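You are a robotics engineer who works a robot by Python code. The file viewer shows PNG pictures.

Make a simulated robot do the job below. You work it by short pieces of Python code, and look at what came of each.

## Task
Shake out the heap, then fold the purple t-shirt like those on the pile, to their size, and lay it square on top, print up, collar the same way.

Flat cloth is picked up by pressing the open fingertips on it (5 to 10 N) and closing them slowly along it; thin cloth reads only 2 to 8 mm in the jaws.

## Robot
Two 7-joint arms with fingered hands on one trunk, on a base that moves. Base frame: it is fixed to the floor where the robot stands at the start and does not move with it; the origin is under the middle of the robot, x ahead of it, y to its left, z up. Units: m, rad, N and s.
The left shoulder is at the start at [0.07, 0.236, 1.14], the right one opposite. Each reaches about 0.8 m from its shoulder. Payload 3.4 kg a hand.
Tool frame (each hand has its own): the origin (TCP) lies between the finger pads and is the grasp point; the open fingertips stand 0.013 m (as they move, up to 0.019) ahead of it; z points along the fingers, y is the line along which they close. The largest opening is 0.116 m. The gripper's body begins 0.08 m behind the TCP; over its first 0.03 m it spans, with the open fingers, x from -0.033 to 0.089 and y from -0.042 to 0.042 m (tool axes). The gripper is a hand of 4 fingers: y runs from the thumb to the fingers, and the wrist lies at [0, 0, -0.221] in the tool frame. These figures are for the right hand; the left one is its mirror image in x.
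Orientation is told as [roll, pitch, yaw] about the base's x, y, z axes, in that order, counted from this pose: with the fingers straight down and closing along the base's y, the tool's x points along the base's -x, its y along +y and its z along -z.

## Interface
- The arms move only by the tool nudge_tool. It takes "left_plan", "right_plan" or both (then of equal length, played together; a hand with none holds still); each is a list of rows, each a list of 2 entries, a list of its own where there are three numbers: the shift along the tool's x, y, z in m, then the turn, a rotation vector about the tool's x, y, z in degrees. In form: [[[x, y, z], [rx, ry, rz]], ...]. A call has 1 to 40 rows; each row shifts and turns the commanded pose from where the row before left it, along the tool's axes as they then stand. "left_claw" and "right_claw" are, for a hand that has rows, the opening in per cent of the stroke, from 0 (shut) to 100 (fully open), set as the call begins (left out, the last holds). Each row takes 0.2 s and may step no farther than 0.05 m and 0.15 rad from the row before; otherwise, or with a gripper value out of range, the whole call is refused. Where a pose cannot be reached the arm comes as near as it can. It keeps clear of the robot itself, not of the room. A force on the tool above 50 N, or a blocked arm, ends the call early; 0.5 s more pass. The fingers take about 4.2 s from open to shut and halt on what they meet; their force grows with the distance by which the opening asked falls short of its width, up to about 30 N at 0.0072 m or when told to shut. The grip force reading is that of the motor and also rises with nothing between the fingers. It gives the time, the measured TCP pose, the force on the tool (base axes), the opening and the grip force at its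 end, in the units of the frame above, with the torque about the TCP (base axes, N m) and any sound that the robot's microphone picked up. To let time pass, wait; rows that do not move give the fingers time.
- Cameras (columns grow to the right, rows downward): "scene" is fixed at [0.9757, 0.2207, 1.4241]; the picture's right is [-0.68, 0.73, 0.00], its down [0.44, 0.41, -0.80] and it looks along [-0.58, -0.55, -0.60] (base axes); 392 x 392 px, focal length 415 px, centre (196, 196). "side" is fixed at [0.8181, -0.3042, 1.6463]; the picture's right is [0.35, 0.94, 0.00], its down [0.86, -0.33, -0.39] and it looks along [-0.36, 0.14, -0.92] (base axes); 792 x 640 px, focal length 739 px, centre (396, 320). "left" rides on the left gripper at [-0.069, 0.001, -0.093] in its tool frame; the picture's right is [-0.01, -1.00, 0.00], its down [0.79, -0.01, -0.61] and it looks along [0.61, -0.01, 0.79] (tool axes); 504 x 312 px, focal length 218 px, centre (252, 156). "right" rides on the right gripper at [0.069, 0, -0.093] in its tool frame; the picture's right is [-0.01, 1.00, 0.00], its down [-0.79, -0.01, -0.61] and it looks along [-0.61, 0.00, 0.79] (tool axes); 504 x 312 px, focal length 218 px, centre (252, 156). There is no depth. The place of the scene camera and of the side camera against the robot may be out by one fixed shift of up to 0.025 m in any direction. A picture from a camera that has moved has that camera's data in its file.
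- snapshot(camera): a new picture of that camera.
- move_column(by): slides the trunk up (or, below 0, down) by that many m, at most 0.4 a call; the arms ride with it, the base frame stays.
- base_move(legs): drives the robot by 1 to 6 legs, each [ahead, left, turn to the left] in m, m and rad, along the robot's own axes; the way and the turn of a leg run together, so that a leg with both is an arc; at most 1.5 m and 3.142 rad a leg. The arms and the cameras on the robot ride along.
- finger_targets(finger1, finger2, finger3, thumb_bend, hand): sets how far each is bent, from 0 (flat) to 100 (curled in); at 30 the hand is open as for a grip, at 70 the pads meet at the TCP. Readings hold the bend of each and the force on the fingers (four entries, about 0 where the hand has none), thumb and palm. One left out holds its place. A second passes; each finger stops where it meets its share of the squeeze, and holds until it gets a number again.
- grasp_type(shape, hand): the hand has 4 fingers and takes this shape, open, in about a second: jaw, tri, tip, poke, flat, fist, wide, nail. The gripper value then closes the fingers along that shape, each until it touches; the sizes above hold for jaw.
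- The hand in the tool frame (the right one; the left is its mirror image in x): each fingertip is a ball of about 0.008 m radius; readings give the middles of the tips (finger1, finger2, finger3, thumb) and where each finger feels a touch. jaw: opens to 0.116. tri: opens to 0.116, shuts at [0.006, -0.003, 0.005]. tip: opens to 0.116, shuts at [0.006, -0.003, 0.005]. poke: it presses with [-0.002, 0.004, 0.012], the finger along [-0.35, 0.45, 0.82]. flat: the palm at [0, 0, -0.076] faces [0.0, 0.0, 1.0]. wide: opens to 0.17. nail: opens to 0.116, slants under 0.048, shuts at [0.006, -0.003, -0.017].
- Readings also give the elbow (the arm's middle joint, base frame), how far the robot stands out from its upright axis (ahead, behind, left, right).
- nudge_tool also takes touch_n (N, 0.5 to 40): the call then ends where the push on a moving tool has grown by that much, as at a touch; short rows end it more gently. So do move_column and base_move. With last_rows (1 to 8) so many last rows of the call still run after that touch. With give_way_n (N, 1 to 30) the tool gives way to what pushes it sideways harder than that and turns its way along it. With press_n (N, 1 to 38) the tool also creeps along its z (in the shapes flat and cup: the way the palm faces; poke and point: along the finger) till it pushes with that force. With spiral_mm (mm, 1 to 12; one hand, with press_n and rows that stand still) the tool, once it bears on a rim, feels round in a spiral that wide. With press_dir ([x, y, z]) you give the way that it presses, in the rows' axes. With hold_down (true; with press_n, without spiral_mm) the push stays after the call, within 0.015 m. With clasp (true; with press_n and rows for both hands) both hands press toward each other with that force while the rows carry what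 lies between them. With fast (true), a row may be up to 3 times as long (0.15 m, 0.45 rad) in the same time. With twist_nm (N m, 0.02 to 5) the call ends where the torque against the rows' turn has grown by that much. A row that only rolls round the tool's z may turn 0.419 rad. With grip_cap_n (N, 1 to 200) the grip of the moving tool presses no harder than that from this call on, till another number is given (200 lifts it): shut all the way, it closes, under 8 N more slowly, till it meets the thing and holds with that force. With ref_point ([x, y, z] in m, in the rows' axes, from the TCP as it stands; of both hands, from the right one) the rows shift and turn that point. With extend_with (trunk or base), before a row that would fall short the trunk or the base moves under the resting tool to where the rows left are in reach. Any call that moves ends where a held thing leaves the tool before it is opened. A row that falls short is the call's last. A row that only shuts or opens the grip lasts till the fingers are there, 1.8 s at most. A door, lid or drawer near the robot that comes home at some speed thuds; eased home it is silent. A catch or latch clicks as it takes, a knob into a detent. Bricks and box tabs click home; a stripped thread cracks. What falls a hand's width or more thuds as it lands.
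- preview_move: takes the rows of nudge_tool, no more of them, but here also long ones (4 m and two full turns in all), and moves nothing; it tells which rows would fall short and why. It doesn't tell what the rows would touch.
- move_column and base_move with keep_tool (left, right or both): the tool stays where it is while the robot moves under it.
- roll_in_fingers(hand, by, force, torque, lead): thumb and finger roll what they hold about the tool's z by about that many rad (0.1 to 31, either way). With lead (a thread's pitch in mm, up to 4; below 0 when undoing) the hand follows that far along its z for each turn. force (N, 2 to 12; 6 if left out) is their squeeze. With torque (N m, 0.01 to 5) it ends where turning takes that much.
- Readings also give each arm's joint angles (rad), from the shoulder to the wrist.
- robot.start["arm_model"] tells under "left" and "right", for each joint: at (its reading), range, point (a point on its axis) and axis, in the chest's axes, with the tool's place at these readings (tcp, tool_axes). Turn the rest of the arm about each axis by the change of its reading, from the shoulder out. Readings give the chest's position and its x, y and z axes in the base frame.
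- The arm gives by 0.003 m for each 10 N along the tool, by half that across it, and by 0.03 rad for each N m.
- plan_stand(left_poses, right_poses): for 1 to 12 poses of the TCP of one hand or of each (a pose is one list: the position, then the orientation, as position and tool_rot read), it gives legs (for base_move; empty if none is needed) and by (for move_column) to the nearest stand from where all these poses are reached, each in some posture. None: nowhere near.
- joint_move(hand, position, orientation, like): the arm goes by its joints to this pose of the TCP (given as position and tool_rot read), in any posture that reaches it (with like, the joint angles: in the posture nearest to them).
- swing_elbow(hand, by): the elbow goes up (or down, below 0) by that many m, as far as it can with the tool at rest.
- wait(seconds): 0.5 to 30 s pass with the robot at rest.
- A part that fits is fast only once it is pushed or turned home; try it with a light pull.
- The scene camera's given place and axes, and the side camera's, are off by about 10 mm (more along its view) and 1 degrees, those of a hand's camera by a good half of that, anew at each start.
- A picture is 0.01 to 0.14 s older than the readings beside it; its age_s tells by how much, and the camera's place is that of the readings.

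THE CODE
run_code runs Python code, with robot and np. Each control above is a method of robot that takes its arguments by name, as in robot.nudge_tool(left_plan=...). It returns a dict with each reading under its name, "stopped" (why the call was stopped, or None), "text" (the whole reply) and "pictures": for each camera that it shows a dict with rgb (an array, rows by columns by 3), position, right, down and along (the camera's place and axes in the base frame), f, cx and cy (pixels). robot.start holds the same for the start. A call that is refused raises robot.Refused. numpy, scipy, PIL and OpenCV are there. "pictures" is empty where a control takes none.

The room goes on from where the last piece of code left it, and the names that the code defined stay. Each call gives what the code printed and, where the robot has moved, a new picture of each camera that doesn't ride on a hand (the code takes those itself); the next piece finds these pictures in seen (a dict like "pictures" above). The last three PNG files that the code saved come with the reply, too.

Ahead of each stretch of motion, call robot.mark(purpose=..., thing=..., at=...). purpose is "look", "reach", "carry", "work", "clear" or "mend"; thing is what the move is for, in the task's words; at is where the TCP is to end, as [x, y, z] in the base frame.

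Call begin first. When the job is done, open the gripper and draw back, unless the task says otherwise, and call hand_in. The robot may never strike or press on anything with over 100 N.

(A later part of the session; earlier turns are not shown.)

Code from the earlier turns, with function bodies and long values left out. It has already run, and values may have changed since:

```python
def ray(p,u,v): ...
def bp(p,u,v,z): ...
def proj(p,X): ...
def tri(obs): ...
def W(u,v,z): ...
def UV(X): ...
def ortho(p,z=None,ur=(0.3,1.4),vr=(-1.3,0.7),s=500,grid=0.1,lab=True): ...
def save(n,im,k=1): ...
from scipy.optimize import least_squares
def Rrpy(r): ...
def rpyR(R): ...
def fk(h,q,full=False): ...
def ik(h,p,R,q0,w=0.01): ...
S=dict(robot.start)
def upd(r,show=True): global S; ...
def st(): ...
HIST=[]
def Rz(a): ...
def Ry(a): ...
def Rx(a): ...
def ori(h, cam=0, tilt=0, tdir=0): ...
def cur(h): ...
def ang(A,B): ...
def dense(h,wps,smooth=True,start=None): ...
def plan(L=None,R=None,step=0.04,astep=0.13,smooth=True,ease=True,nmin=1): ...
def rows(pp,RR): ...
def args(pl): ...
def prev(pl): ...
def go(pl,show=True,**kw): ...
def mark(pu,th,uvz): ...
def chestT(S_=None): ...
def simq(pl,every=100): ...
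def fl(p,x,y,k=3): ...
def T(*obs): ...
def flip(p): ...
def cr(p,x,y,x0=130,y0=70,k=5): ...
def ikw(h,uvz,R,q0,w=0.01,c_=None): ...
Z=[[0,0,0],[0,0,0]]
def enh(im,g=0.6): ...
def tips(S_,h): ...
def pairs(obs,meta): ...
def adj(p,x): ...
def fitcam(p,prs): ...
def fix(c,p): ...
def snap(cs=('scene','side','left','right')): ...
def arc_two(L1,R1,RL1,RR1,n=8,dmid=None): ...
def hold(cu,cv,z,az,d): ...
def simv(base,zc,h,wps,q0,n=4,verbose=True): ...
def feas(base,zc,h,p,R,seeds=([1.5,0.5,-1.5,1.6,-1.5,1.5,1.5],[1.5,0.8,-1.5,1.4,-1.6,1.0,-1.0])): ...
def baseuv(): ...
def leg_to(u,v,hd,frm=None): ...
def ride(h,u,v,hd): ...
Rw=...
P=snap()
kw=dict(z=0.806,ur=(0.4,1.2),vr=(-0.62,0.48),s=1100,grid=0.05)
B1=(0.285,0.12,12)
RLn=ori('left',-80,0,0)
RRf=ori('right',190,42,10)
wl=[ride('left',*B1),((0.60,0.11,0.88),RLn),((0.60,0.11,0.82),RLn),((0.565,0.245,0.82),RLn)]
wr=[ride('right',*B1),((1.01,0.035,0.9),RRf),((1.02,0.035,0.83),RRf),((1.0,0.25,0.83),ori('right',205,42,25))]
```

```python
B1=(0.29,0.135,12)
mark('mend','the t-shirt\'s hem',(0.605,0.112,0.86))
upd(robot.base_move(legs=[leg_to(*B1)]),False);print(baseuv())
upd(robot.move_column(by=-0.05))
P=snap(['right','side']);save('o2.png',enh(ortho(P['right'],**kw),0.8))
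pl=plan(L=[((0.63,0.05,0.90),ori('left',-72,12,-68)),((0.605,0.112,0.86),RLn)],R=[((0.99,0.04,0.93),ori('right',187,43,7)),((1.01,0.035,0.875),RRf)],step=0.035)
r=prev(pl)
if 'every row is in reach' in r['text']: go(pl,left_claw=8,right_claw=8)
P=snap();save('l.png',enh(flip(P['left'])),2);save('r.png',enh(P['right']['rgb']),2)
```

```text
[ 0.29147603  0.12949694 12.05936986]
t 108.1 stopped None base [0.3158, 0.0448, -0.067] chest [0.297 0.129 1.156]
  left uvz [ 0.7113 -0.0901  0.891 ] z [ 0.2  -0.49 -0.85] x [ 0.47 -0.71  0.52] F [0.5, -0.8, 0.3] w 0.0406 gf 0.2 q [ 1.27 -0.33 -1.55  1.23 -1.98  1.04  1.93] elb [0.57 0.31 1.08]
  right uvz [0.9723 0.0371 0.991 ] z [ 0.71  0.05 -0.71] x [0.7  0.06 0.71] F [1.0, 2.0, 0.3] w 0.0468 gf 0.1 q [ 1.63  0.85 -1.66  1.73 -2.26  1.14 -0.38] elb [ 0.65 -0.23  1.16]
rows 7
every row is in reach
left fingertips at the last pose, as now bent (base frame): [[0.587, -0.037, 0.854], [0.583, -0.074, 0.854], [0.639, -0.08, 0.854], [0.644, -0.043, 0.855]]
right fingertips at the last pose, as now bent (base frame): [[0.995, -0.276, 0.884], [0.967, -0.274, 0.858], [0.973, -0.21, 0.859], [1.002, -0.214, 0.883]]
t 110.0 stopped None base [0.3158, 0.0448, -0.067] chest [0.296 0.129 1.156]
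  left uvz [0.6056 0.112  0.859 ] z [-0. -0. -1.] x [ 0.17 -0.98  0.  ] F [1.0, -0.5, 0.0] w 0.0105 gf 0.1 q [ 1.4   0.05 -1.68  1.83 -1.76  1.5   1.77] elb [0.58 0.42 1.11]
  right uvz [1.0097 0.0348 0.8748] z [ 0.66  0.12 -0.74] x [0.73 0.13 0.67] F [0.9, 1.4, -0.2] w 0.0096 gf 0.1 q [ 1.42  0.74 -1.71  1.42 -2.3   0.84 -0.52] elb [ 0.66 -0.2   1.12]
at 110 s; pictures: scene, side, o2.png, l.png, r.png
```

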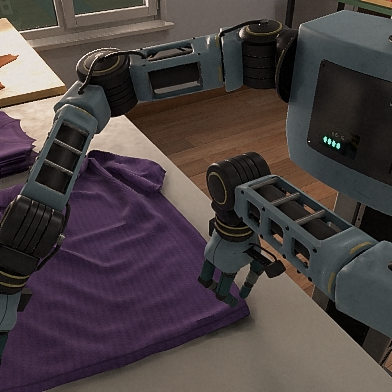

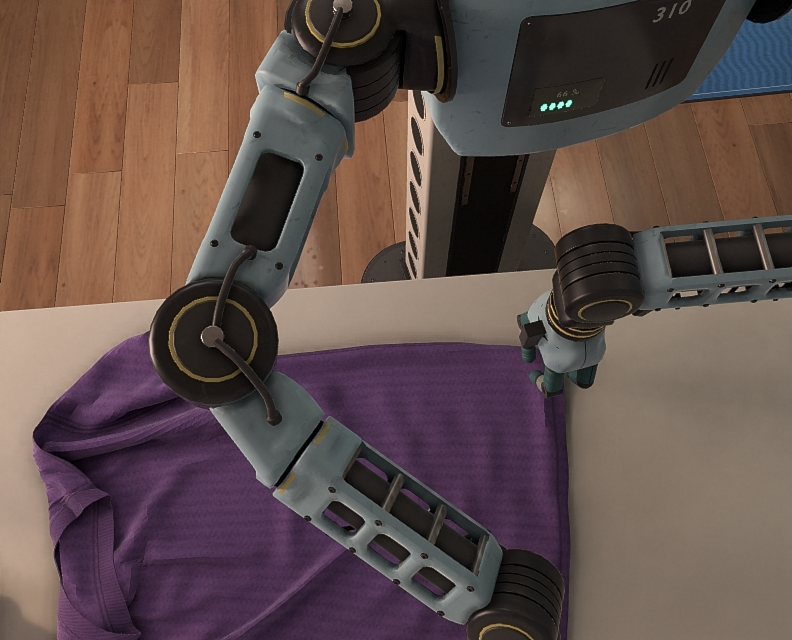

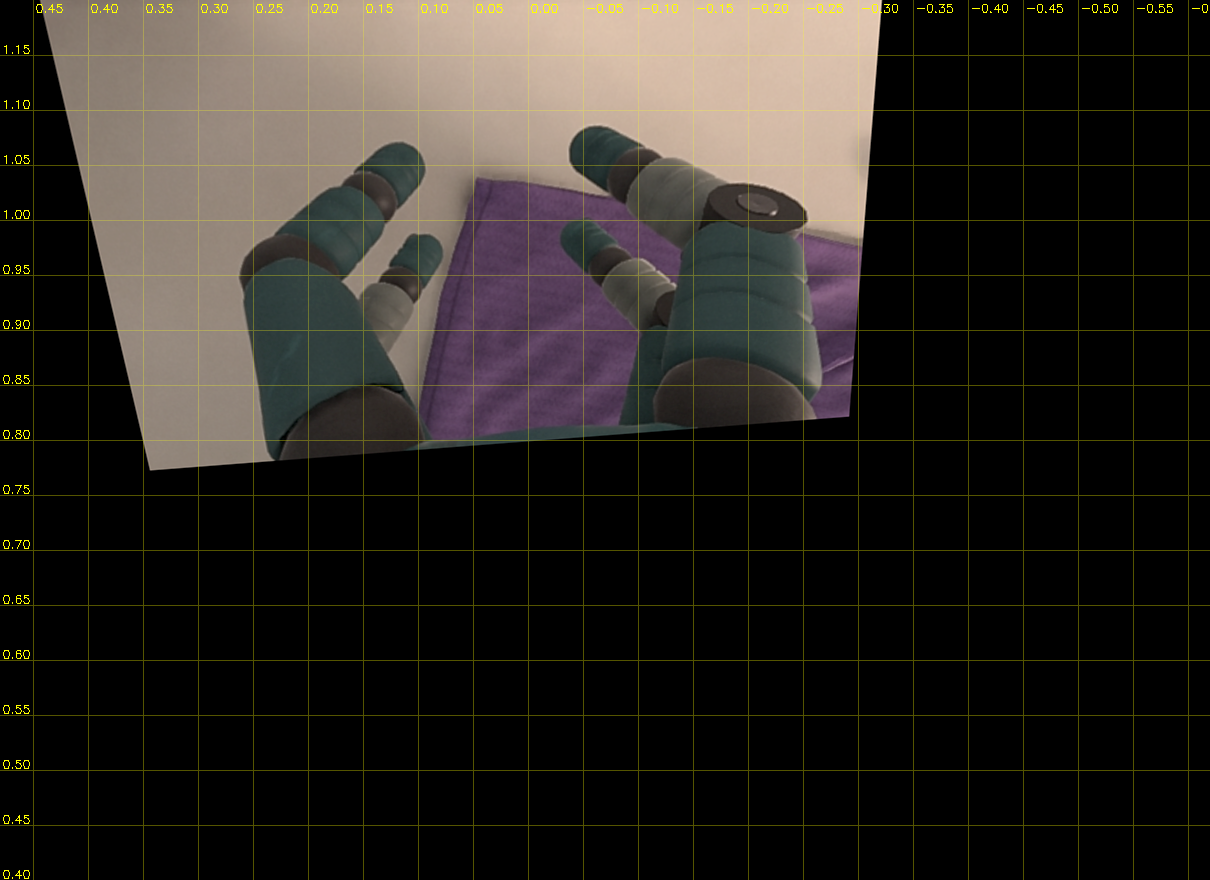

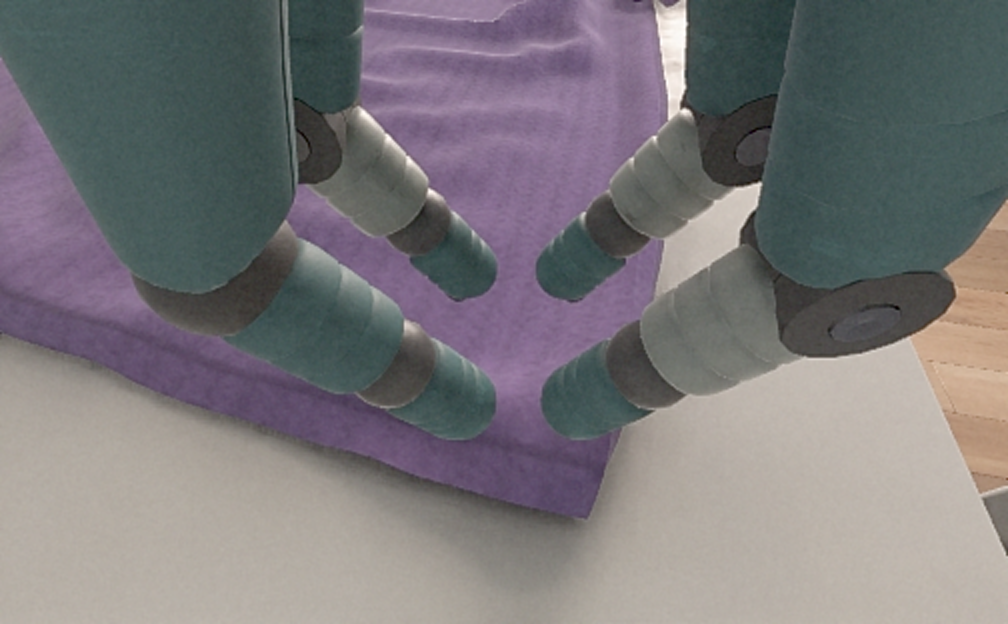

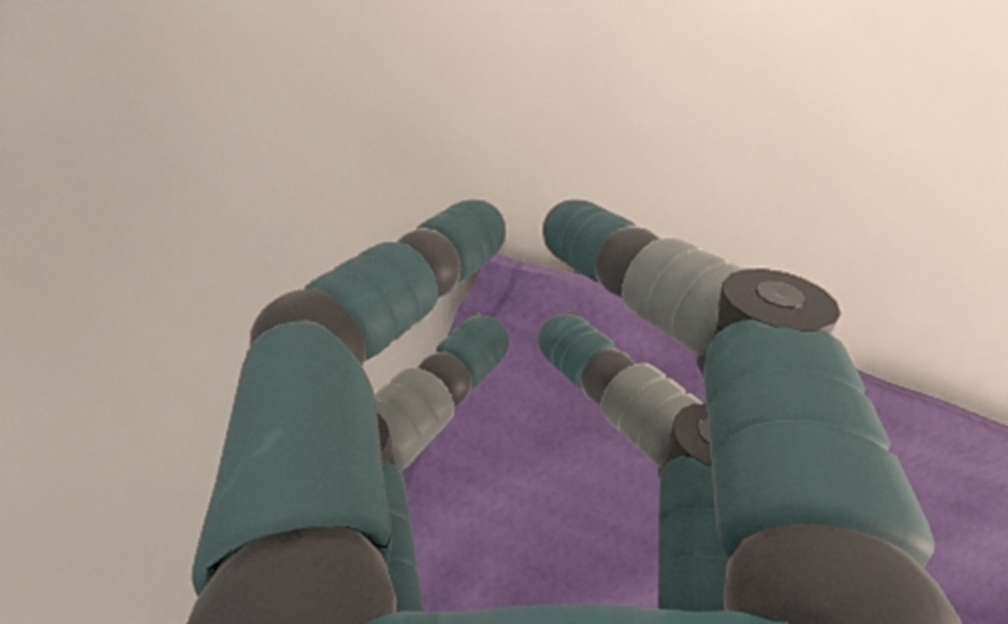

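```python
def camtool(S_,h,p):
    R=Rrpy(S_[h+'_tool_rot']);o=np.array(S_[h+'_position'])
    q=dict(p);q['position']=R.T@(np.array(p['position'])-o)
    for k in ['right','down','along']: q[k]=R.T@np.array(p[k])
    return q
CH={}
for h,pts in (('right',[(476/2,230/2),(574/2,230/2),(484/2,340/2),(564/2,340/2)]),('left',[(504-x/2,312-y/2) for x,y in [(466,409),(572,409),(472,274),(562,274)]])):
    q=camtool(S,h,P[h]);tp=np.array(S[h+'_fingertips']);pr=proj(q,tp);pts=np.array(pts)
    off=pts.mean(0)-pr.mean(0)
    idx=[int(np.argmin(np.linalg.norm(pr+off-u,axis=1))) for u in pts]
    def f(x): return np.r_[((proj(adj(q,x),tp[idx])-pts)/1.0).ravel(),x[:3]/0.006,x[3:]/0.008]
    s=least_squares(f,np.zeros(6));CH[h]=s.x;print(h,idx,off,np.round(s.x,4),np.round(s.fun[:8],1))
def fixh(h,p,S_):
    R=Rrpy(S_[h+'_tool_rot']);x=CH[h];return adj(p,np.r_[R@x[:3],R@x[3:]])
RAW=[]
def snap(cs=('scene','side','left','right')):
    out={};raw={}
    for c in cs:
        r=robot.snapshot(camera=c);p=r['pictures'][c];raw[c]=p
        out[c]=fixh(c,p,S) if c in CH else fix(c,p)
    RAW.append((dict(S),raw))
    return out
Pr=HIST[-2];Pr3=HIST[-3]
P['right']=fixh('right',P['right'],S);P['left']=fixh('left',P['left'],S)
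print(UV(bp(P['right'],497/2,256/2,0.804)),UV(bp(*fl(P['left'],588,518,2),0.804)),UV(bp(P['scene'],250,314,0.804)))
T((P['right'],497/2,256/2),(fixh('right',Pr3[1]['right'],Pr3[0]),83/3,231/3))
T(fl(P['left'],588,518,2),(P['scene'],250,314))
```

```text
right [3, 0, 2, 1] [10.33145571 -3.16499059] [ 0.0005 -0.0057 -0.0037  0.0012 -0.0009 -0.0014] [-0.6 -0.9 -0.1  0.6  0.9  0.9 -0.3 -0.5]
left [3, 0, 2, 1] [-5.22458741 -3.18124497] [ 0.0091 -0.0027  0.0087  0.     -0.0107  0.0028] [ 2.6  1.9 -2.1  1.3  0.6 -2.3 -1.2 -1.6]
[1.03462563 0.04835923 0.804     ] [0.57823996 0.13854559 0.804     ] [0.58059994 0.14047676 0.804     ]
[1.029 0.048 0.82 ] [array([-1.2,  3.1]), array([ 0.4, -1.6])]
[0.577 0.137 0.798] [array([0.1, 0.1]), array([-0., -0.])]
at 110 s; pictures: none, as the robot has not moved
```

```python
CH={'left':np.array([0,-0.0029,0,0,0,0]),'right':np.array([0,-0.0057,0,0,0,0])}
mark('mend','the t-shirt\'s hem',(0.606,0.105,0.817))
pl=plan(L=[((0.606,0.105,0.827),RLn)],R=[((1.016,0.028,0.838),RRf)],step=0.015)
go(pl)
upd(robot.nudge_tool(left_plan=[Z]*5,right_plan=[Z]*5,press_n=5))
P=snap(['left','right']);save('l.png',enh(flip(P['left'])),2);save('r.png',enh(P['right']['rgb']),2)
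print(tips(S,'left')[:,2],tips(S,'right')[:,2])
```

```text
t 111.1 stopped None base [0.3158, 0.0448, -0.067] chest [0.297 0.129 1.156]
  left uvz [0.606  0.1048 0.8269] z [-0. -0. -1.] x [ 0.17 -0.98  0.  ] F [0.3, -0.3, -0.1] w 0.0105 gf 0.1 q [ 1.35  0.02 -1.74  1.77 -1.82  1.45  1.76] elb [0.58 0.41 1.09]
  right uvz [1.0163 0.0287 0.8379] z [ 0.66  0.12 -0.74] x [0.73 0.13 0.67] F [1.0, 1.3, 0.0] w 0.0096 gf 0.0 q [ 1.35  0.7  -1.72  1.32 -2.34  0.75 -0.51] elb [ 0.66 -0.19  1.1 ]
t 112.6 stopped None base [0.3158, 0.0448, -0.067] chest [0.297 0.129 1.156]
  left uvz [0.6061 0.1053 0.8191] z [-0. -0. -1.] x [ 0.18 -0.98  0.  ] F [0.3, -0.3, 0.6] w 0.0105 gf 0.0 q [ 1.34  0.02 -1.75  1.76 -1.83  1.44  1.75] elb [0.58 0.41 1.09]
  right uvz [1.0208 0.0289 0.8319] z [ 0.66  0.11 -0.74] x [0.73 0.13 0.67] F [0.6, 1.6, 0.2] w 0.0096 gf 0.1 q [ 1.34  0.68 -1.72  1.28 -2.33  0.74 -0.52] elb [ 0.66 -0.19  1.1 ]
[0.81511384 0.81419185 0.81319006 0.81511344] [0.84147218 0.81540792 0.81654665 0.84174721]
at 113 s; pictures: scene, side, l.png, r.png
```

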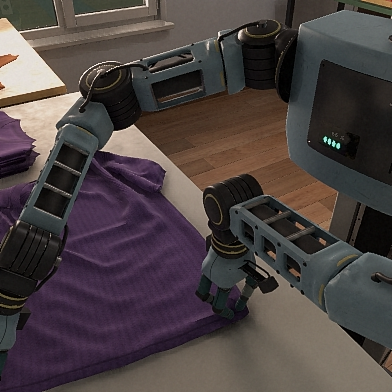

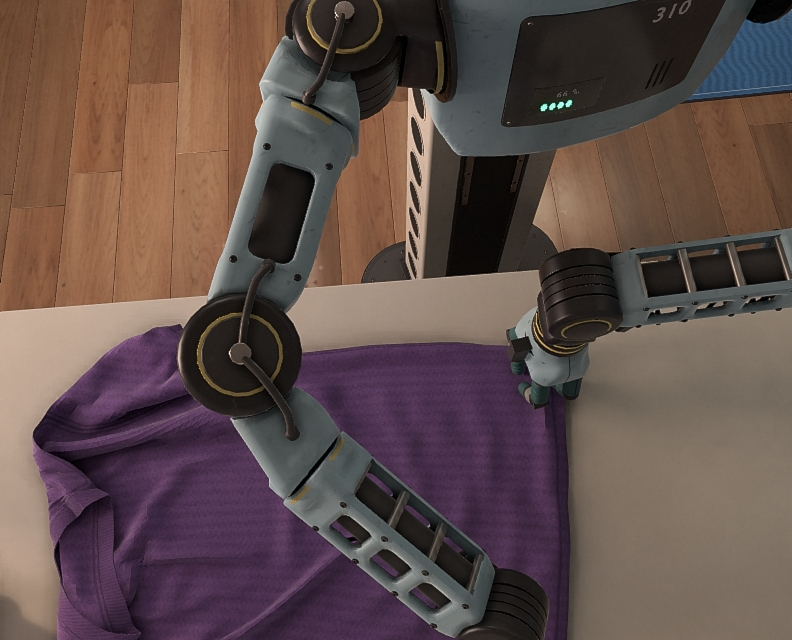

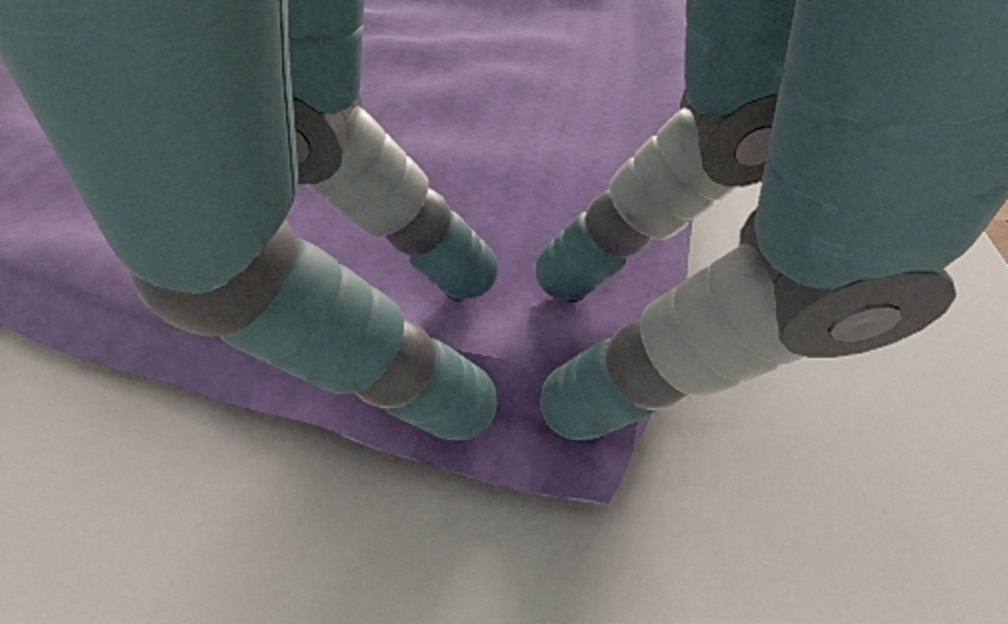

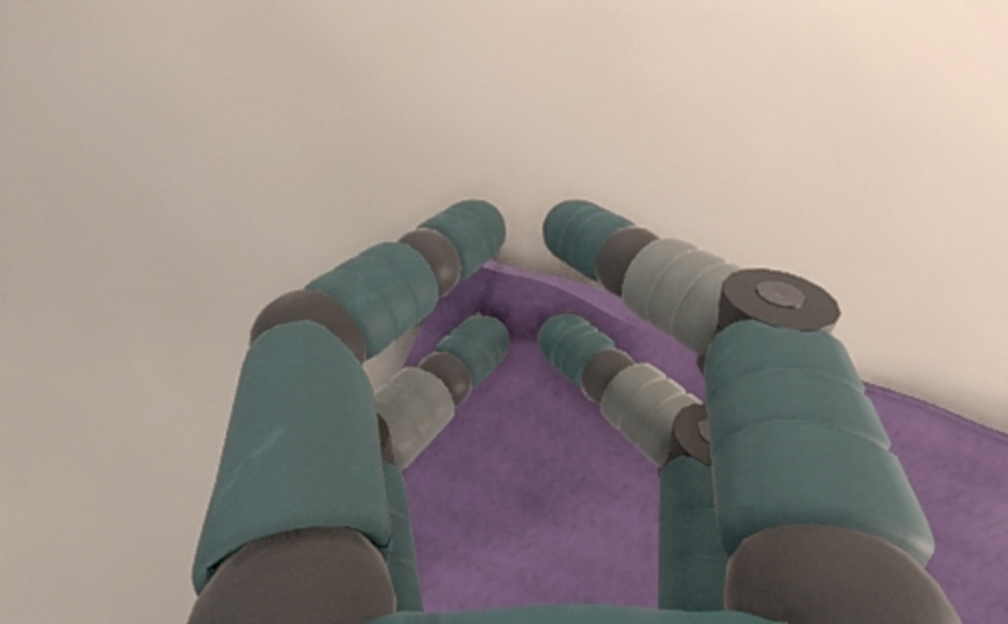

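```python
upd(robot.nudge_tool(left_plan=[Z]*5,right_plan=[Z]*5,press_n=5))
print(tips(S,'left')[:,2],tips(S,'right')[:,2])
pL=UV(S['left_position']);pR=UV(S['right_position'])
pl=plan(L=[(pL+[-0.036,0.131,0],Rz(11)@cur('left')[1])],R=[(pR+[-0.026,0.222,0],Rz(14)@cur('right')[1])],step=0.018)
r=prev(pl)
mark('mend','the t-shirt\'s hem',pL+[-0.036,0.131,0])
if 'every row is in reach' in r['text'] and S['left_wrist_force'][2]>2: go(pl,press_n=5)
P=snap(['left','right']);save('l.png',enh(flip(P['left'])),2);save('r.png',enh(P['right']['rgb']),2)
```

```text
t 114.3 stopped None base [0.3158, 0.0448, -0.067] chest [0.296 0.129 1.156]
  left uvz [0.6056 0.1053 0.8161] z [-0. -0. -1.] x [ 0.18 -0.98  0.  ] F [0.6, 0.7, 4.8] w 0.0093 gf 0.1 q [ 1.34  0.01 -1.76  1.76 -1.84  1.43  1.75] elb [0.58 0.41 1.09]
  right uvz [1.0255 0.0301 0.827 ] z [ 0.66  0.11 -0.74] x [0.73 0.13 0.67] F [0.4, 1.5, 1.3] w 0.0096 gf 0.0 q [ 1.33  0.66 -1.72  1.24 -2.32  0.71 -0.54] elb [ 0.66 -0.18  1.1 ]
[0.81272401 0.81112681 0.81017581 0.81167601] [0.83660472 0.81048679 0.81162401 0.8368814 ]
rows 13
every row is in reach
left fingertips at the last pose, as now bent (base frame): [[0.6, 0.089, 0.81], [0.602, 0.051, 0.809], [0.628, 0.053, 0.809], [0.625, 0.09, 0.809]]
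right fingertips at the last pose, as now bent (base frame): [[1.049, -0.041, 0.837], [1.022, -0.045, 0.81], [1.018, -0.021, 0.811], [1.046, -0.016, 0.836]]
t 117.5 stopped None base [0.3158, 0.0448, -0.067] chest [0.296 0.13  1.156]
  left uvz [0.5706 0.2368 0.8161] z [ 0. -0. -1.] x [ 0.35 -0.93  0.  ] F [0.9, -2.0, 5.5] w 0.0096 gf 0.0 q [ 1.36  0.52 -1.82  2.21 -1.93  1.4   1.9 ] elb [0.53 0.53 1.1 ]
  right uvz [0.9989 0.2526 0.8282] z [ 0.61  0.28 -0.74] x [0.68 0.3  0.67] F [0.9, 0.8, 0.1] w 0.0093 gf 0.0 q [ 1.3   0.08 -1.68  0.79 -2.21  0.7  -0.74] elb [ 0.67 -0.03  1.08]
at 118 s; pictures: scene, side, l.png, r.png
```

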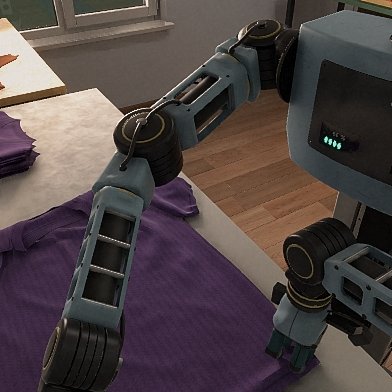

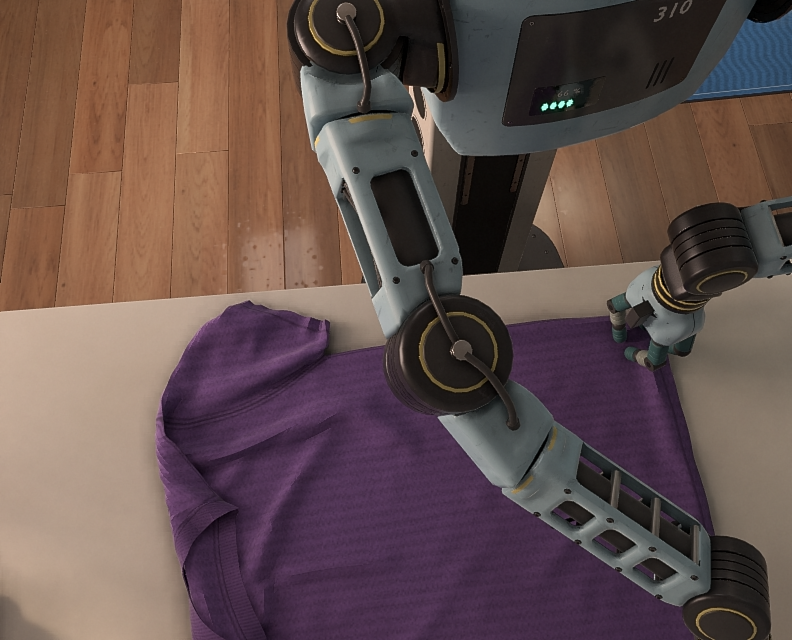

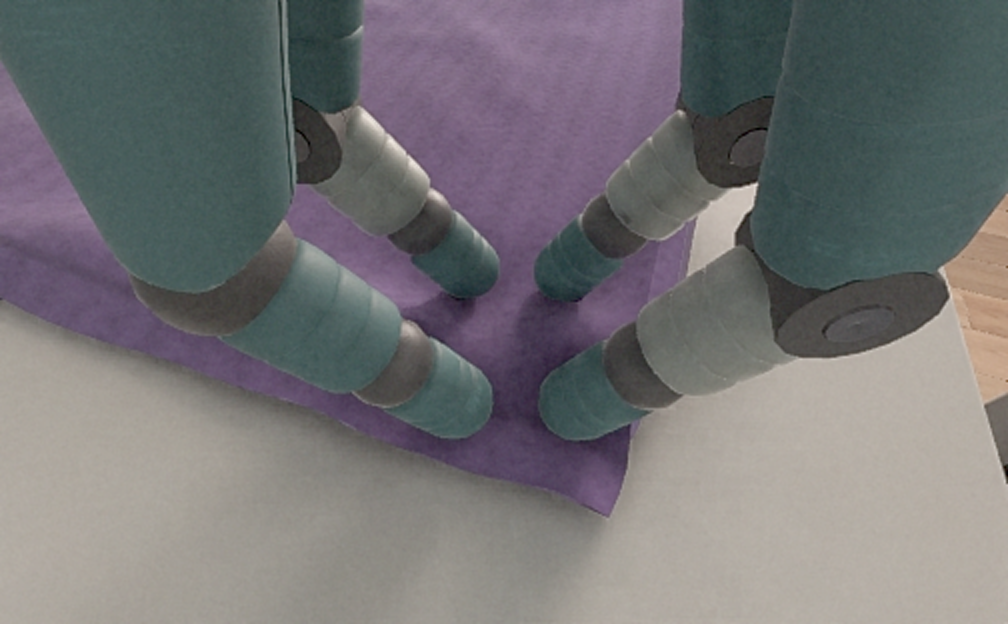

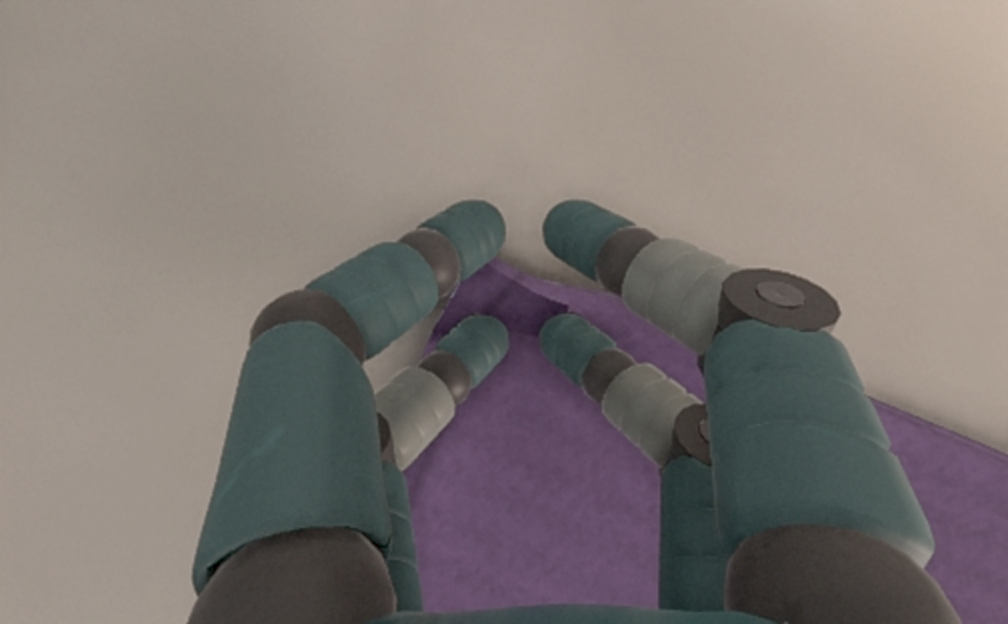

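```python
pL=UV(S['left_position']);pR=UV(S['right_position'])
pl=plan(L=[(pL+[0,0,0.04],None),((0.60,0.25,0.95),ori('left',-75,10,-30))],R=[(pR+[-0.01,0,0.04],None),((0.90,0.16,1.02),ori('right',180,38,0))],step=0.04)
r=prev(pl)
mark('clear','the t-shirt\'s hem',(0.60,0.25,0.95))
go(pl,right_claw=100,left_claw=40)
PH=snap(['right','side','scene'])
mark('mend','the t-shirt\'s collar',(0.58,-0.17,0.95))
upd(robot.base_move(legs=[leg_to(0.27,-0.29,12)]));print(baseuv())
P=snap()
save('o1.png',enh(ortho(P['side'],**kw),0.7));save('o2.png',enh(ortho(PH['right'],**kw),0.8));save('r.png',enh(P['right']['rgb']),3)
```

```text
rows 7
every row is in reach
left fingertips at the last pose, as now bent (base frame): [[0.634, 0.093, 0.939], [0.633, 0.056, 0.944], [0.657, 0.056, 0.948], [0.659, 0.093, 0.943]]
right fingertips at the last pose, as now bent (base frame): [[0.922, -0.11, 1.028], [0.894, -0.103, 1.003], [0.901, -0.078, 1.003], [0.93, -0.086, 1.027]]
t 120.4 stopped None base [0.3158, 0.0448, -0.067] chest [0.296 0.131 1.156]
  left uvz [0.5993 0.2489 0.9473] z [ 0.15 -0.08 -0.98] x [ 0.25 -0.96  0.12] F [0.8, 0.5, -0.2] w 0.0471 gf 0.0 q [ 1.56  0.67 -1.52  2.37 -1.7   1.51  1.76] elb [0.51 0.57 1.16]
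  right uvz [0.8995 0.159  1.0187] z [ 0.62 -0.   -0.79] x [ 0.79 -0.    0.62] F [0.7, 1.4, -0.2] w 0.115 gf 0.0 q [ 1.66  0.48 -1.56  1.67 -2.15  1.5  -0.16] elb [ 0.68 -0.14  1.18]
t 123.3 stopped None base [0.1794, -0.3555, -0.072] chest [ 0.273 -0.291  1.156]
  left uvz [ 0.5769 -0.1728  0.9476] z [ 0.15 -0.08 -0.98] x [ 0.25 -0.96  0.12] F [0.4, 0.2, -0.1] w 0.0471 gf 0.0 q [ 1.56  0.67 -1.52  2.37 -1.7   1.51  1.76] elb [0.49 0.15 1.16]
  right uvz [ 0.877  -0.2632  1.0191] z [ 0.62 -0.   -0.79] x [ 0.79 -0.    0.62] F [0.1, 1.2, 0.3] w 0.115 gf 0.0 q [ 1.66  0.48 -1.56  1.67 -2.15  1.5  -0.16] elb [ 0.66 -0.56  1.18]
[ 0.26991963 -0.29275929 11.77289096]
at 123 s; pictures: scene, side, o1.png, o2.png, r.png
```

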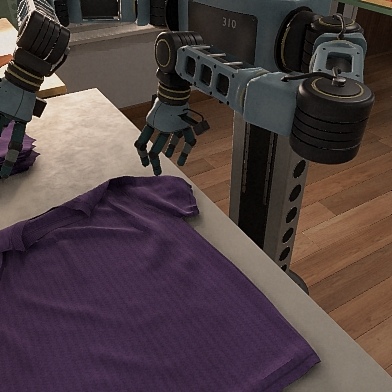

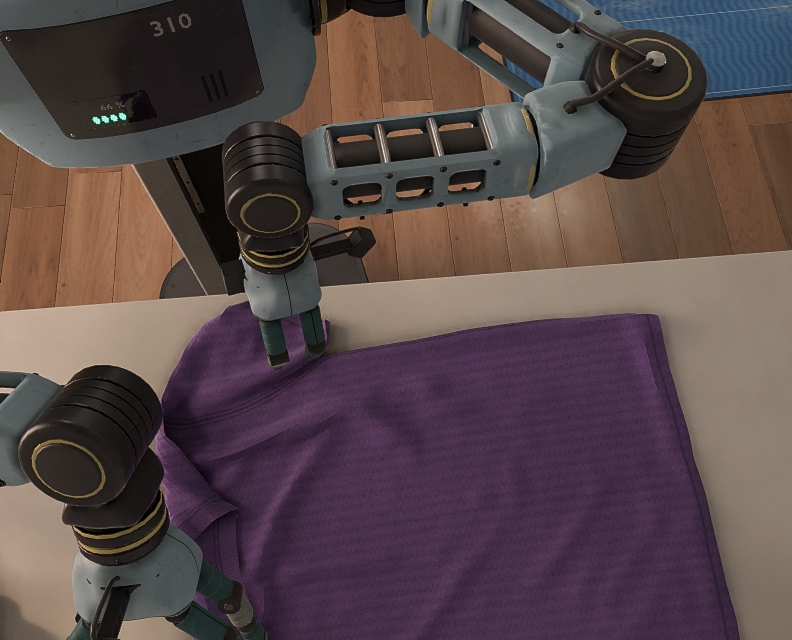

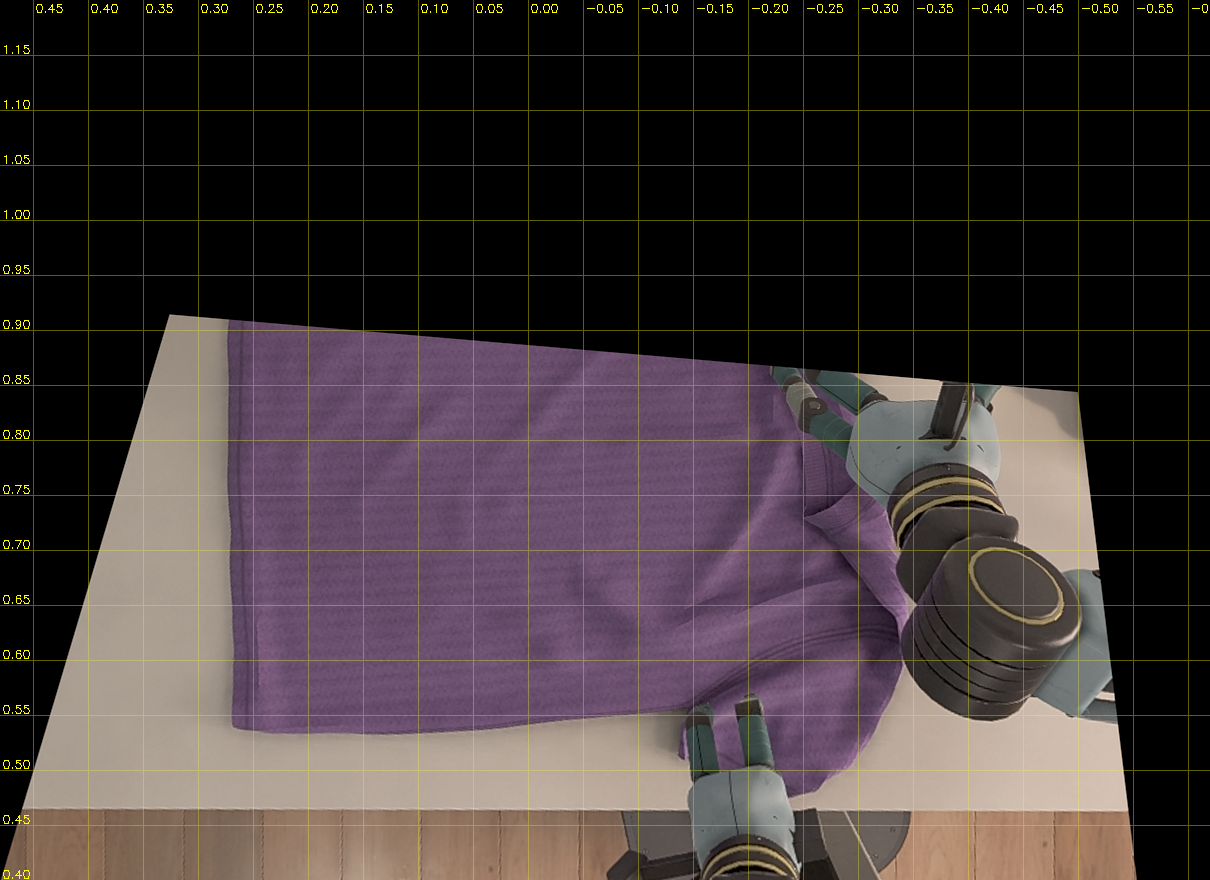

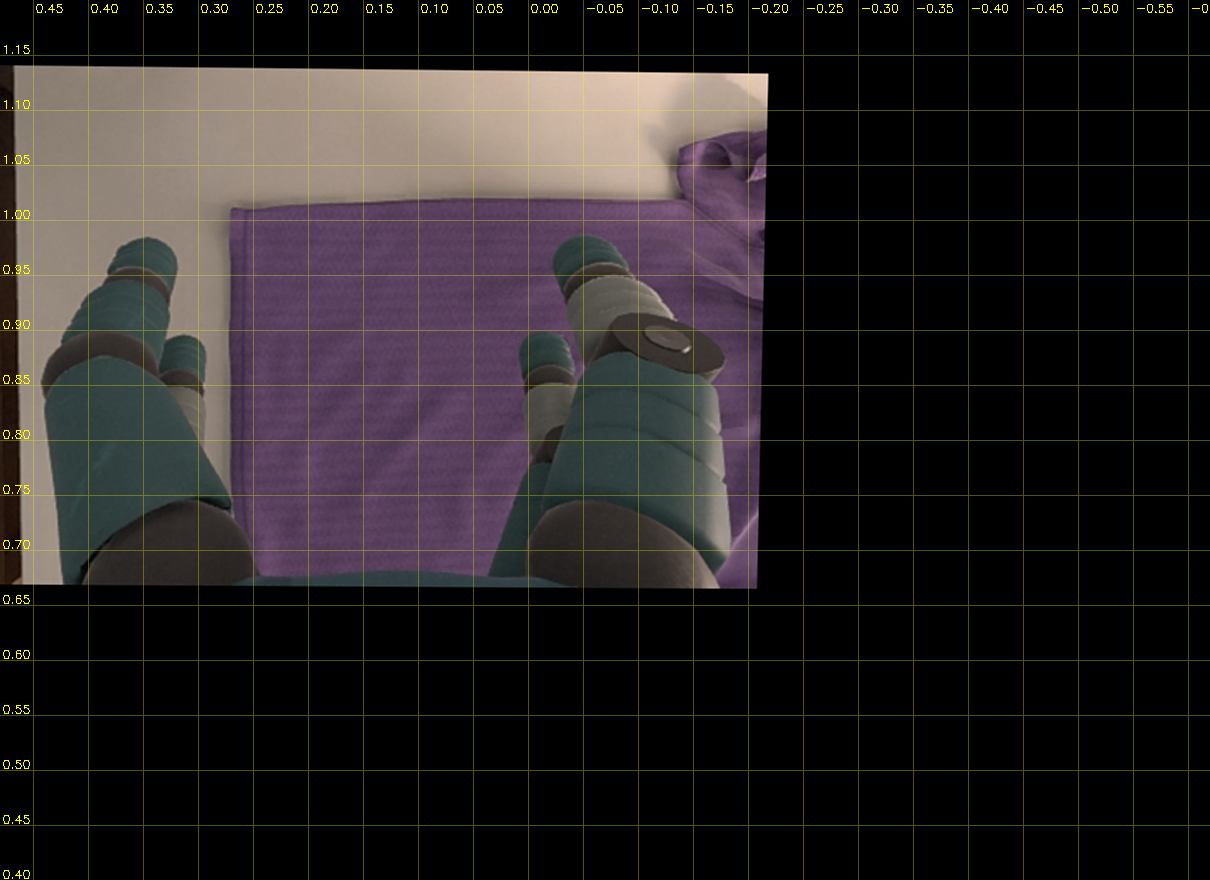

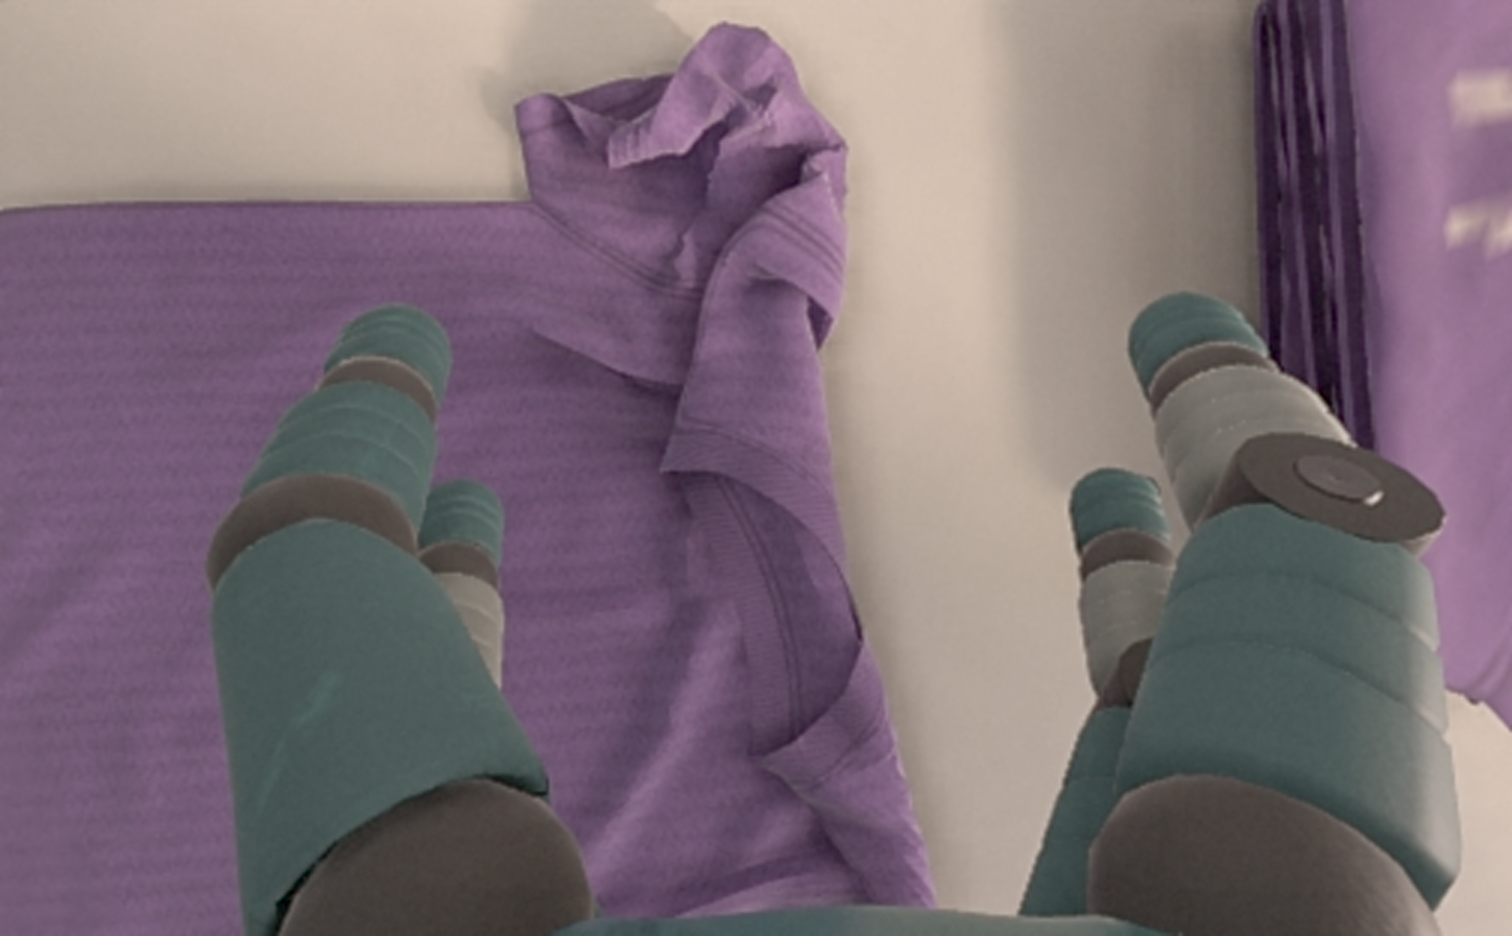

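```python
save('sc.png',enh(P['scene']['rgb'][160:290,0:210].copy(),0.5),6)
save('l.png',enh(flip(P['left'])),3)
save('s.png',enh(PH['side']['rgb'][280:640,140:360].copy(),0.6),3)
```

```text
at 123 s; pictures: sc.png, l.png, s.png
```

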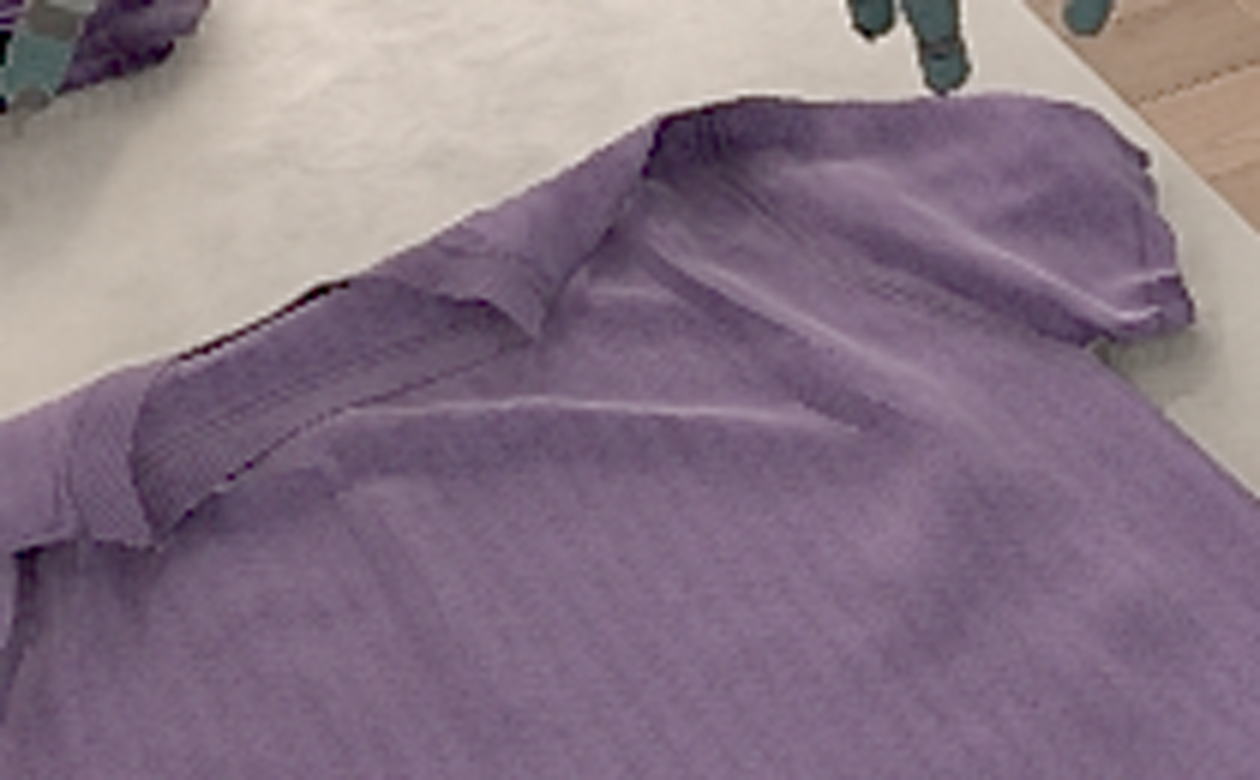

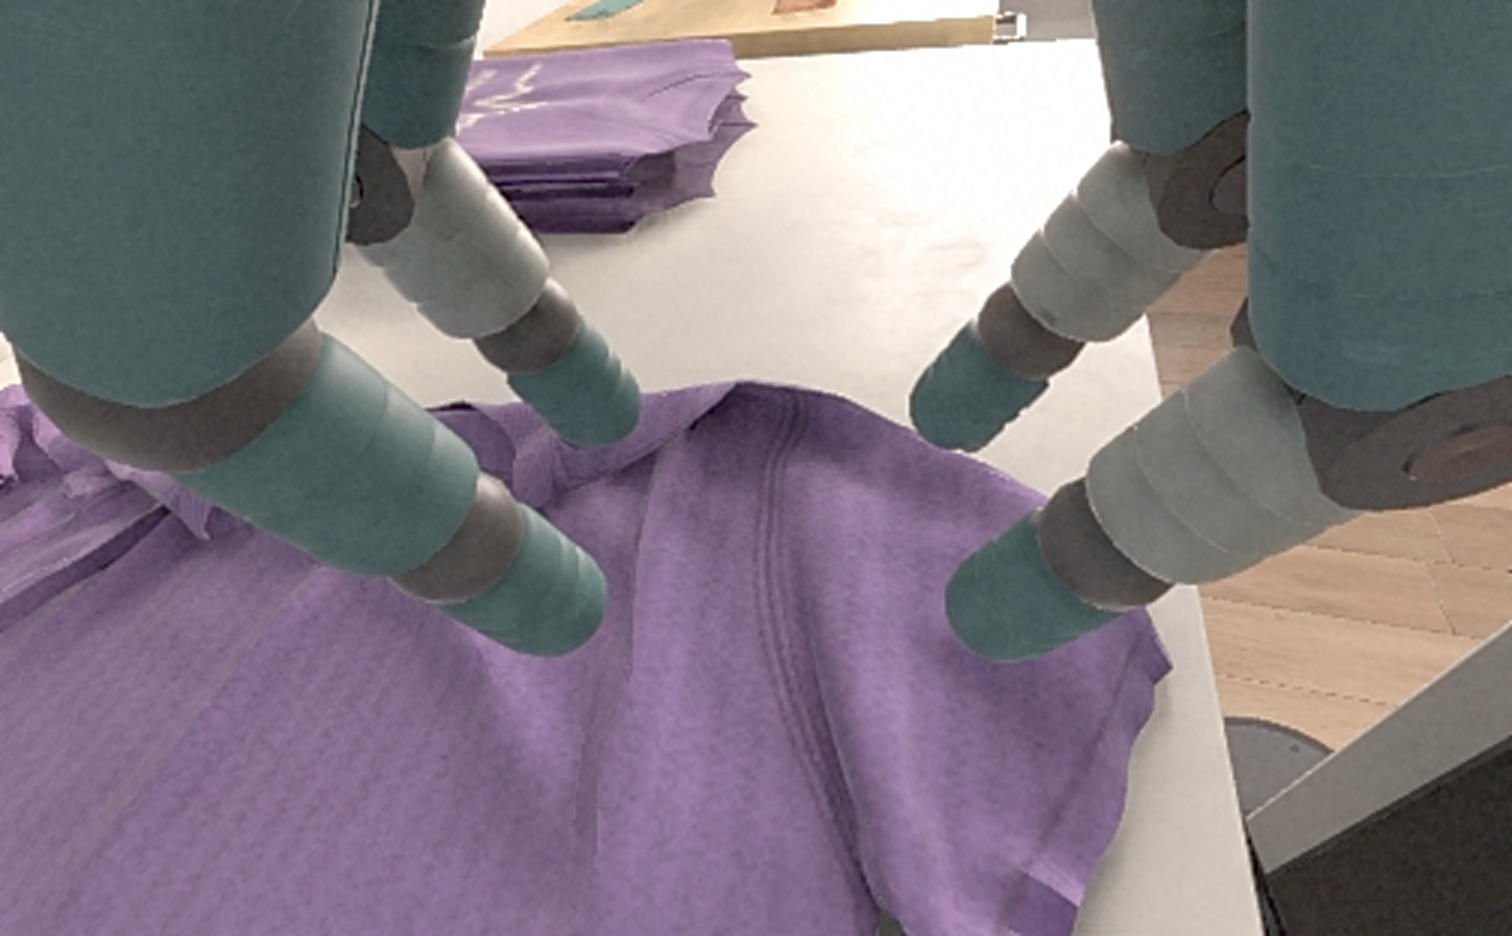

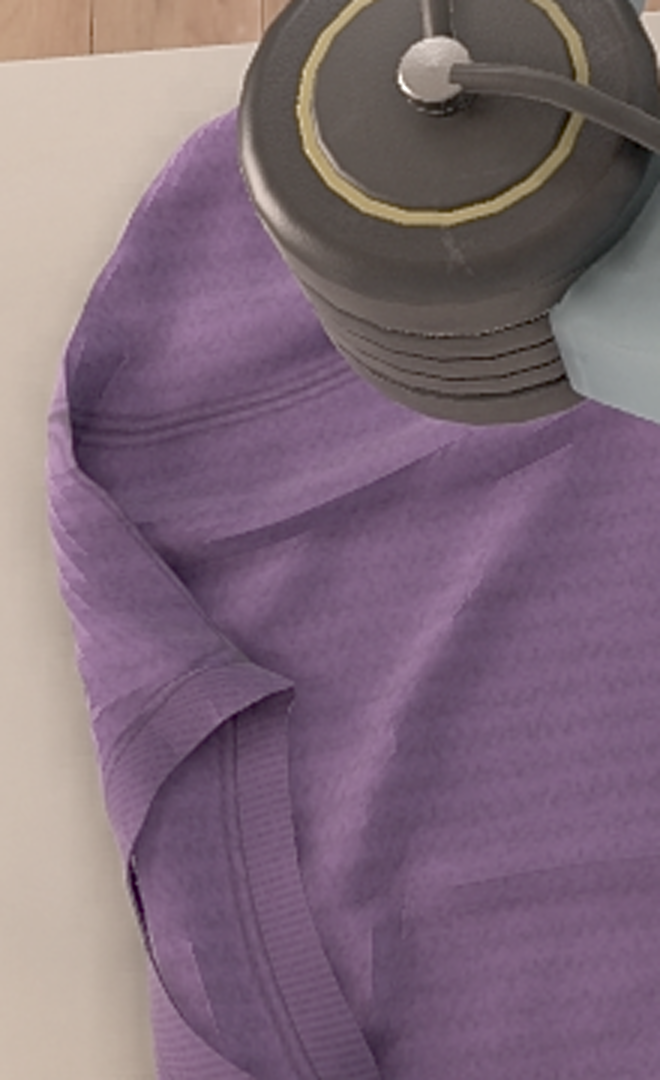

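```python
ZT=0.801
print('near neck');nn=T((P['right'],762/3,766/3),(P['scene'],535/6,160+338/6),(P['side'],140+293/3,280+688/3))
print('far neck');fn=T((P['right'],660/3,470/3),(P['scene'],157/6,160+545/6),fl(P['left'],208,538))
print('far collar/seam');T((P['right'],675/3,430/3),(P['scene'],75/6,160+538/6))
print('near shoulder');T((P['scene'],660/6,160+120/6),(P['side'],140+70/3,280+420/3))
print('sleeve tip');T((P['right'],612/3,162/3),(PH['right'],*proj(PH['right'],W(1.04,-0.205,0.806))))
for x,y in [(765,205),(720,255),(700,320),(612,160),(520,105),(725,25),(845,150)]: print((x,y),[np.round(UV(bp(P['right'],x/3,y/3,z)),3) for z in (0.81,0.84)])
```

```text
near neck
[ 0.73  -0.255  0.804] [array([-2.3, -1.1]), array([0.4, 0.1]), array([-3.7, -0.3])]
far neck
[ 0.878 -0.207  0.817] [array([-2.2, -0.5]), array([-0.9, -0.8]), array([-2.9, -0.1])]
far collar/seam
[ 0.898 -0.218  0.82 ] [array([ 0., -1.]), array([ 0.8, -0.2])]
near shoulder
[ 0.638 -0.33   0.829] [array([ 3.9, -1.9]), array([-0.5,  9.1])]
sleeve tip
[ 1.031 -0.188  0.82 ] [array([-0.2, -2.4]), array([-1.1,  2.4])]
(765, 205) [array([ 1.009, -0.262,  0.81 ]), array([ 0.997, -0.262,  0.84 ])]
(720, 255) [array([ 0.984, -0.24 ,  0.81 ]), array([ 0.974, -0.241,  0.84 ])]
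(700, 320) [array([ 0.952, -0.229,  0.81 ]), array([ 0.945, -0.232,  0.84 ])]
(612, 160) [array([ 1.033, -0.186,  0.81 ]), array([ 1.018, -0.193,  0.84 ])]
(520, 105) [array([ 1.061, -0.14 ,  0.81 ]), array([ 1.044, -0.151,  0.84 ])]
(725, 25) [array([ 1.1  , -0.243,  0.81 ]), array([ 1.079, -0.245,  0.84 ])]
(845, 150) [array([ 1.036, -0.303,  0.81 ]), array([ 1.021, -0.299,  0.84 ])]
at 123 s; pictures: none, as the robot has not moved
```

```python
B2=(0.325,0.03,3)
Rp=ori('right',185,35,-85)
simv(B2,1.156,'right',[ride('right',*B2),((0.935,-0.19,0.87),Rp),((0.94,-0.242,0.832),Rp),((0.935,-0.31,0.88),ori('right',182,15,0)),((0.93,-0.38,0.825),ori('right',180,35,65))],S['right_joint angles'])
simv(B2,1.156,'left',[ride('left',*B2),((0.9,0.25,0.98),ori('left',-170,38,0))],S['left_joint angles'])
```

```text
r [ 0.93 -0.03  1.02] q [ 1.65  0.48 -1.56  1.65 -2.15  1.49 -0.18] err 0.000 reach 0.435 wrist(ch) [ 0.47 -0.07  0.04] elb z 1.18
   r [ 0.94 -0.19  0.87] q [ 1.47  0.25 -1.79  0.87 -1.99  1.68 -0.94] err 0.000 reach 0.547 wrist(ch) [ 0.59 -0.12 -0.1 ] elb z 1.12
   r [ 0.94 -0.24  0.83] q [ 1.41  0.32 -1.82  0.84 -2.01  1.56 -0.99] err 0.000 reach 0.550 wrist(ch) [ 0.6  -0.18 -0.14] elb z 1.11
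   r [ 0.94 -0.31  0.88] q [ 1.45  0.98 -1.6   1.33 -1.71  1.2  -1.17] err 0.000 reach 0.489 wrist(ch) [ 0.53 -0.37 -0.06] elb z 1.14
   r [ 0.93 -0.38  0.82] q [ 1.17  0.81 -1.29  0.44 -1.04  1.31 -2.07] err 0.000 reach 0.576 wrist(ch) [ 0.52 -0.55 -0.15] elb z 1.08
   l [0.65 0.1  0.95] q [ 1.56  0.67 -1.53  2.35 -1.69  1.51  1.74] err 0.000 reach 0.278 wrist(ch) [0.3  0.08 0.01] elb z 1.15
   l [0.9  0.25 0.98] q [ 1.73  0.9  -1.77  1.89 -2.08  1.11 -0.3 ] err 0.000 reach 0.384 wrist(ch) [ 0.45  0.2  -0.  ] elb z 1.18
at 123 s; pictures: none, as the robot has not moved
```

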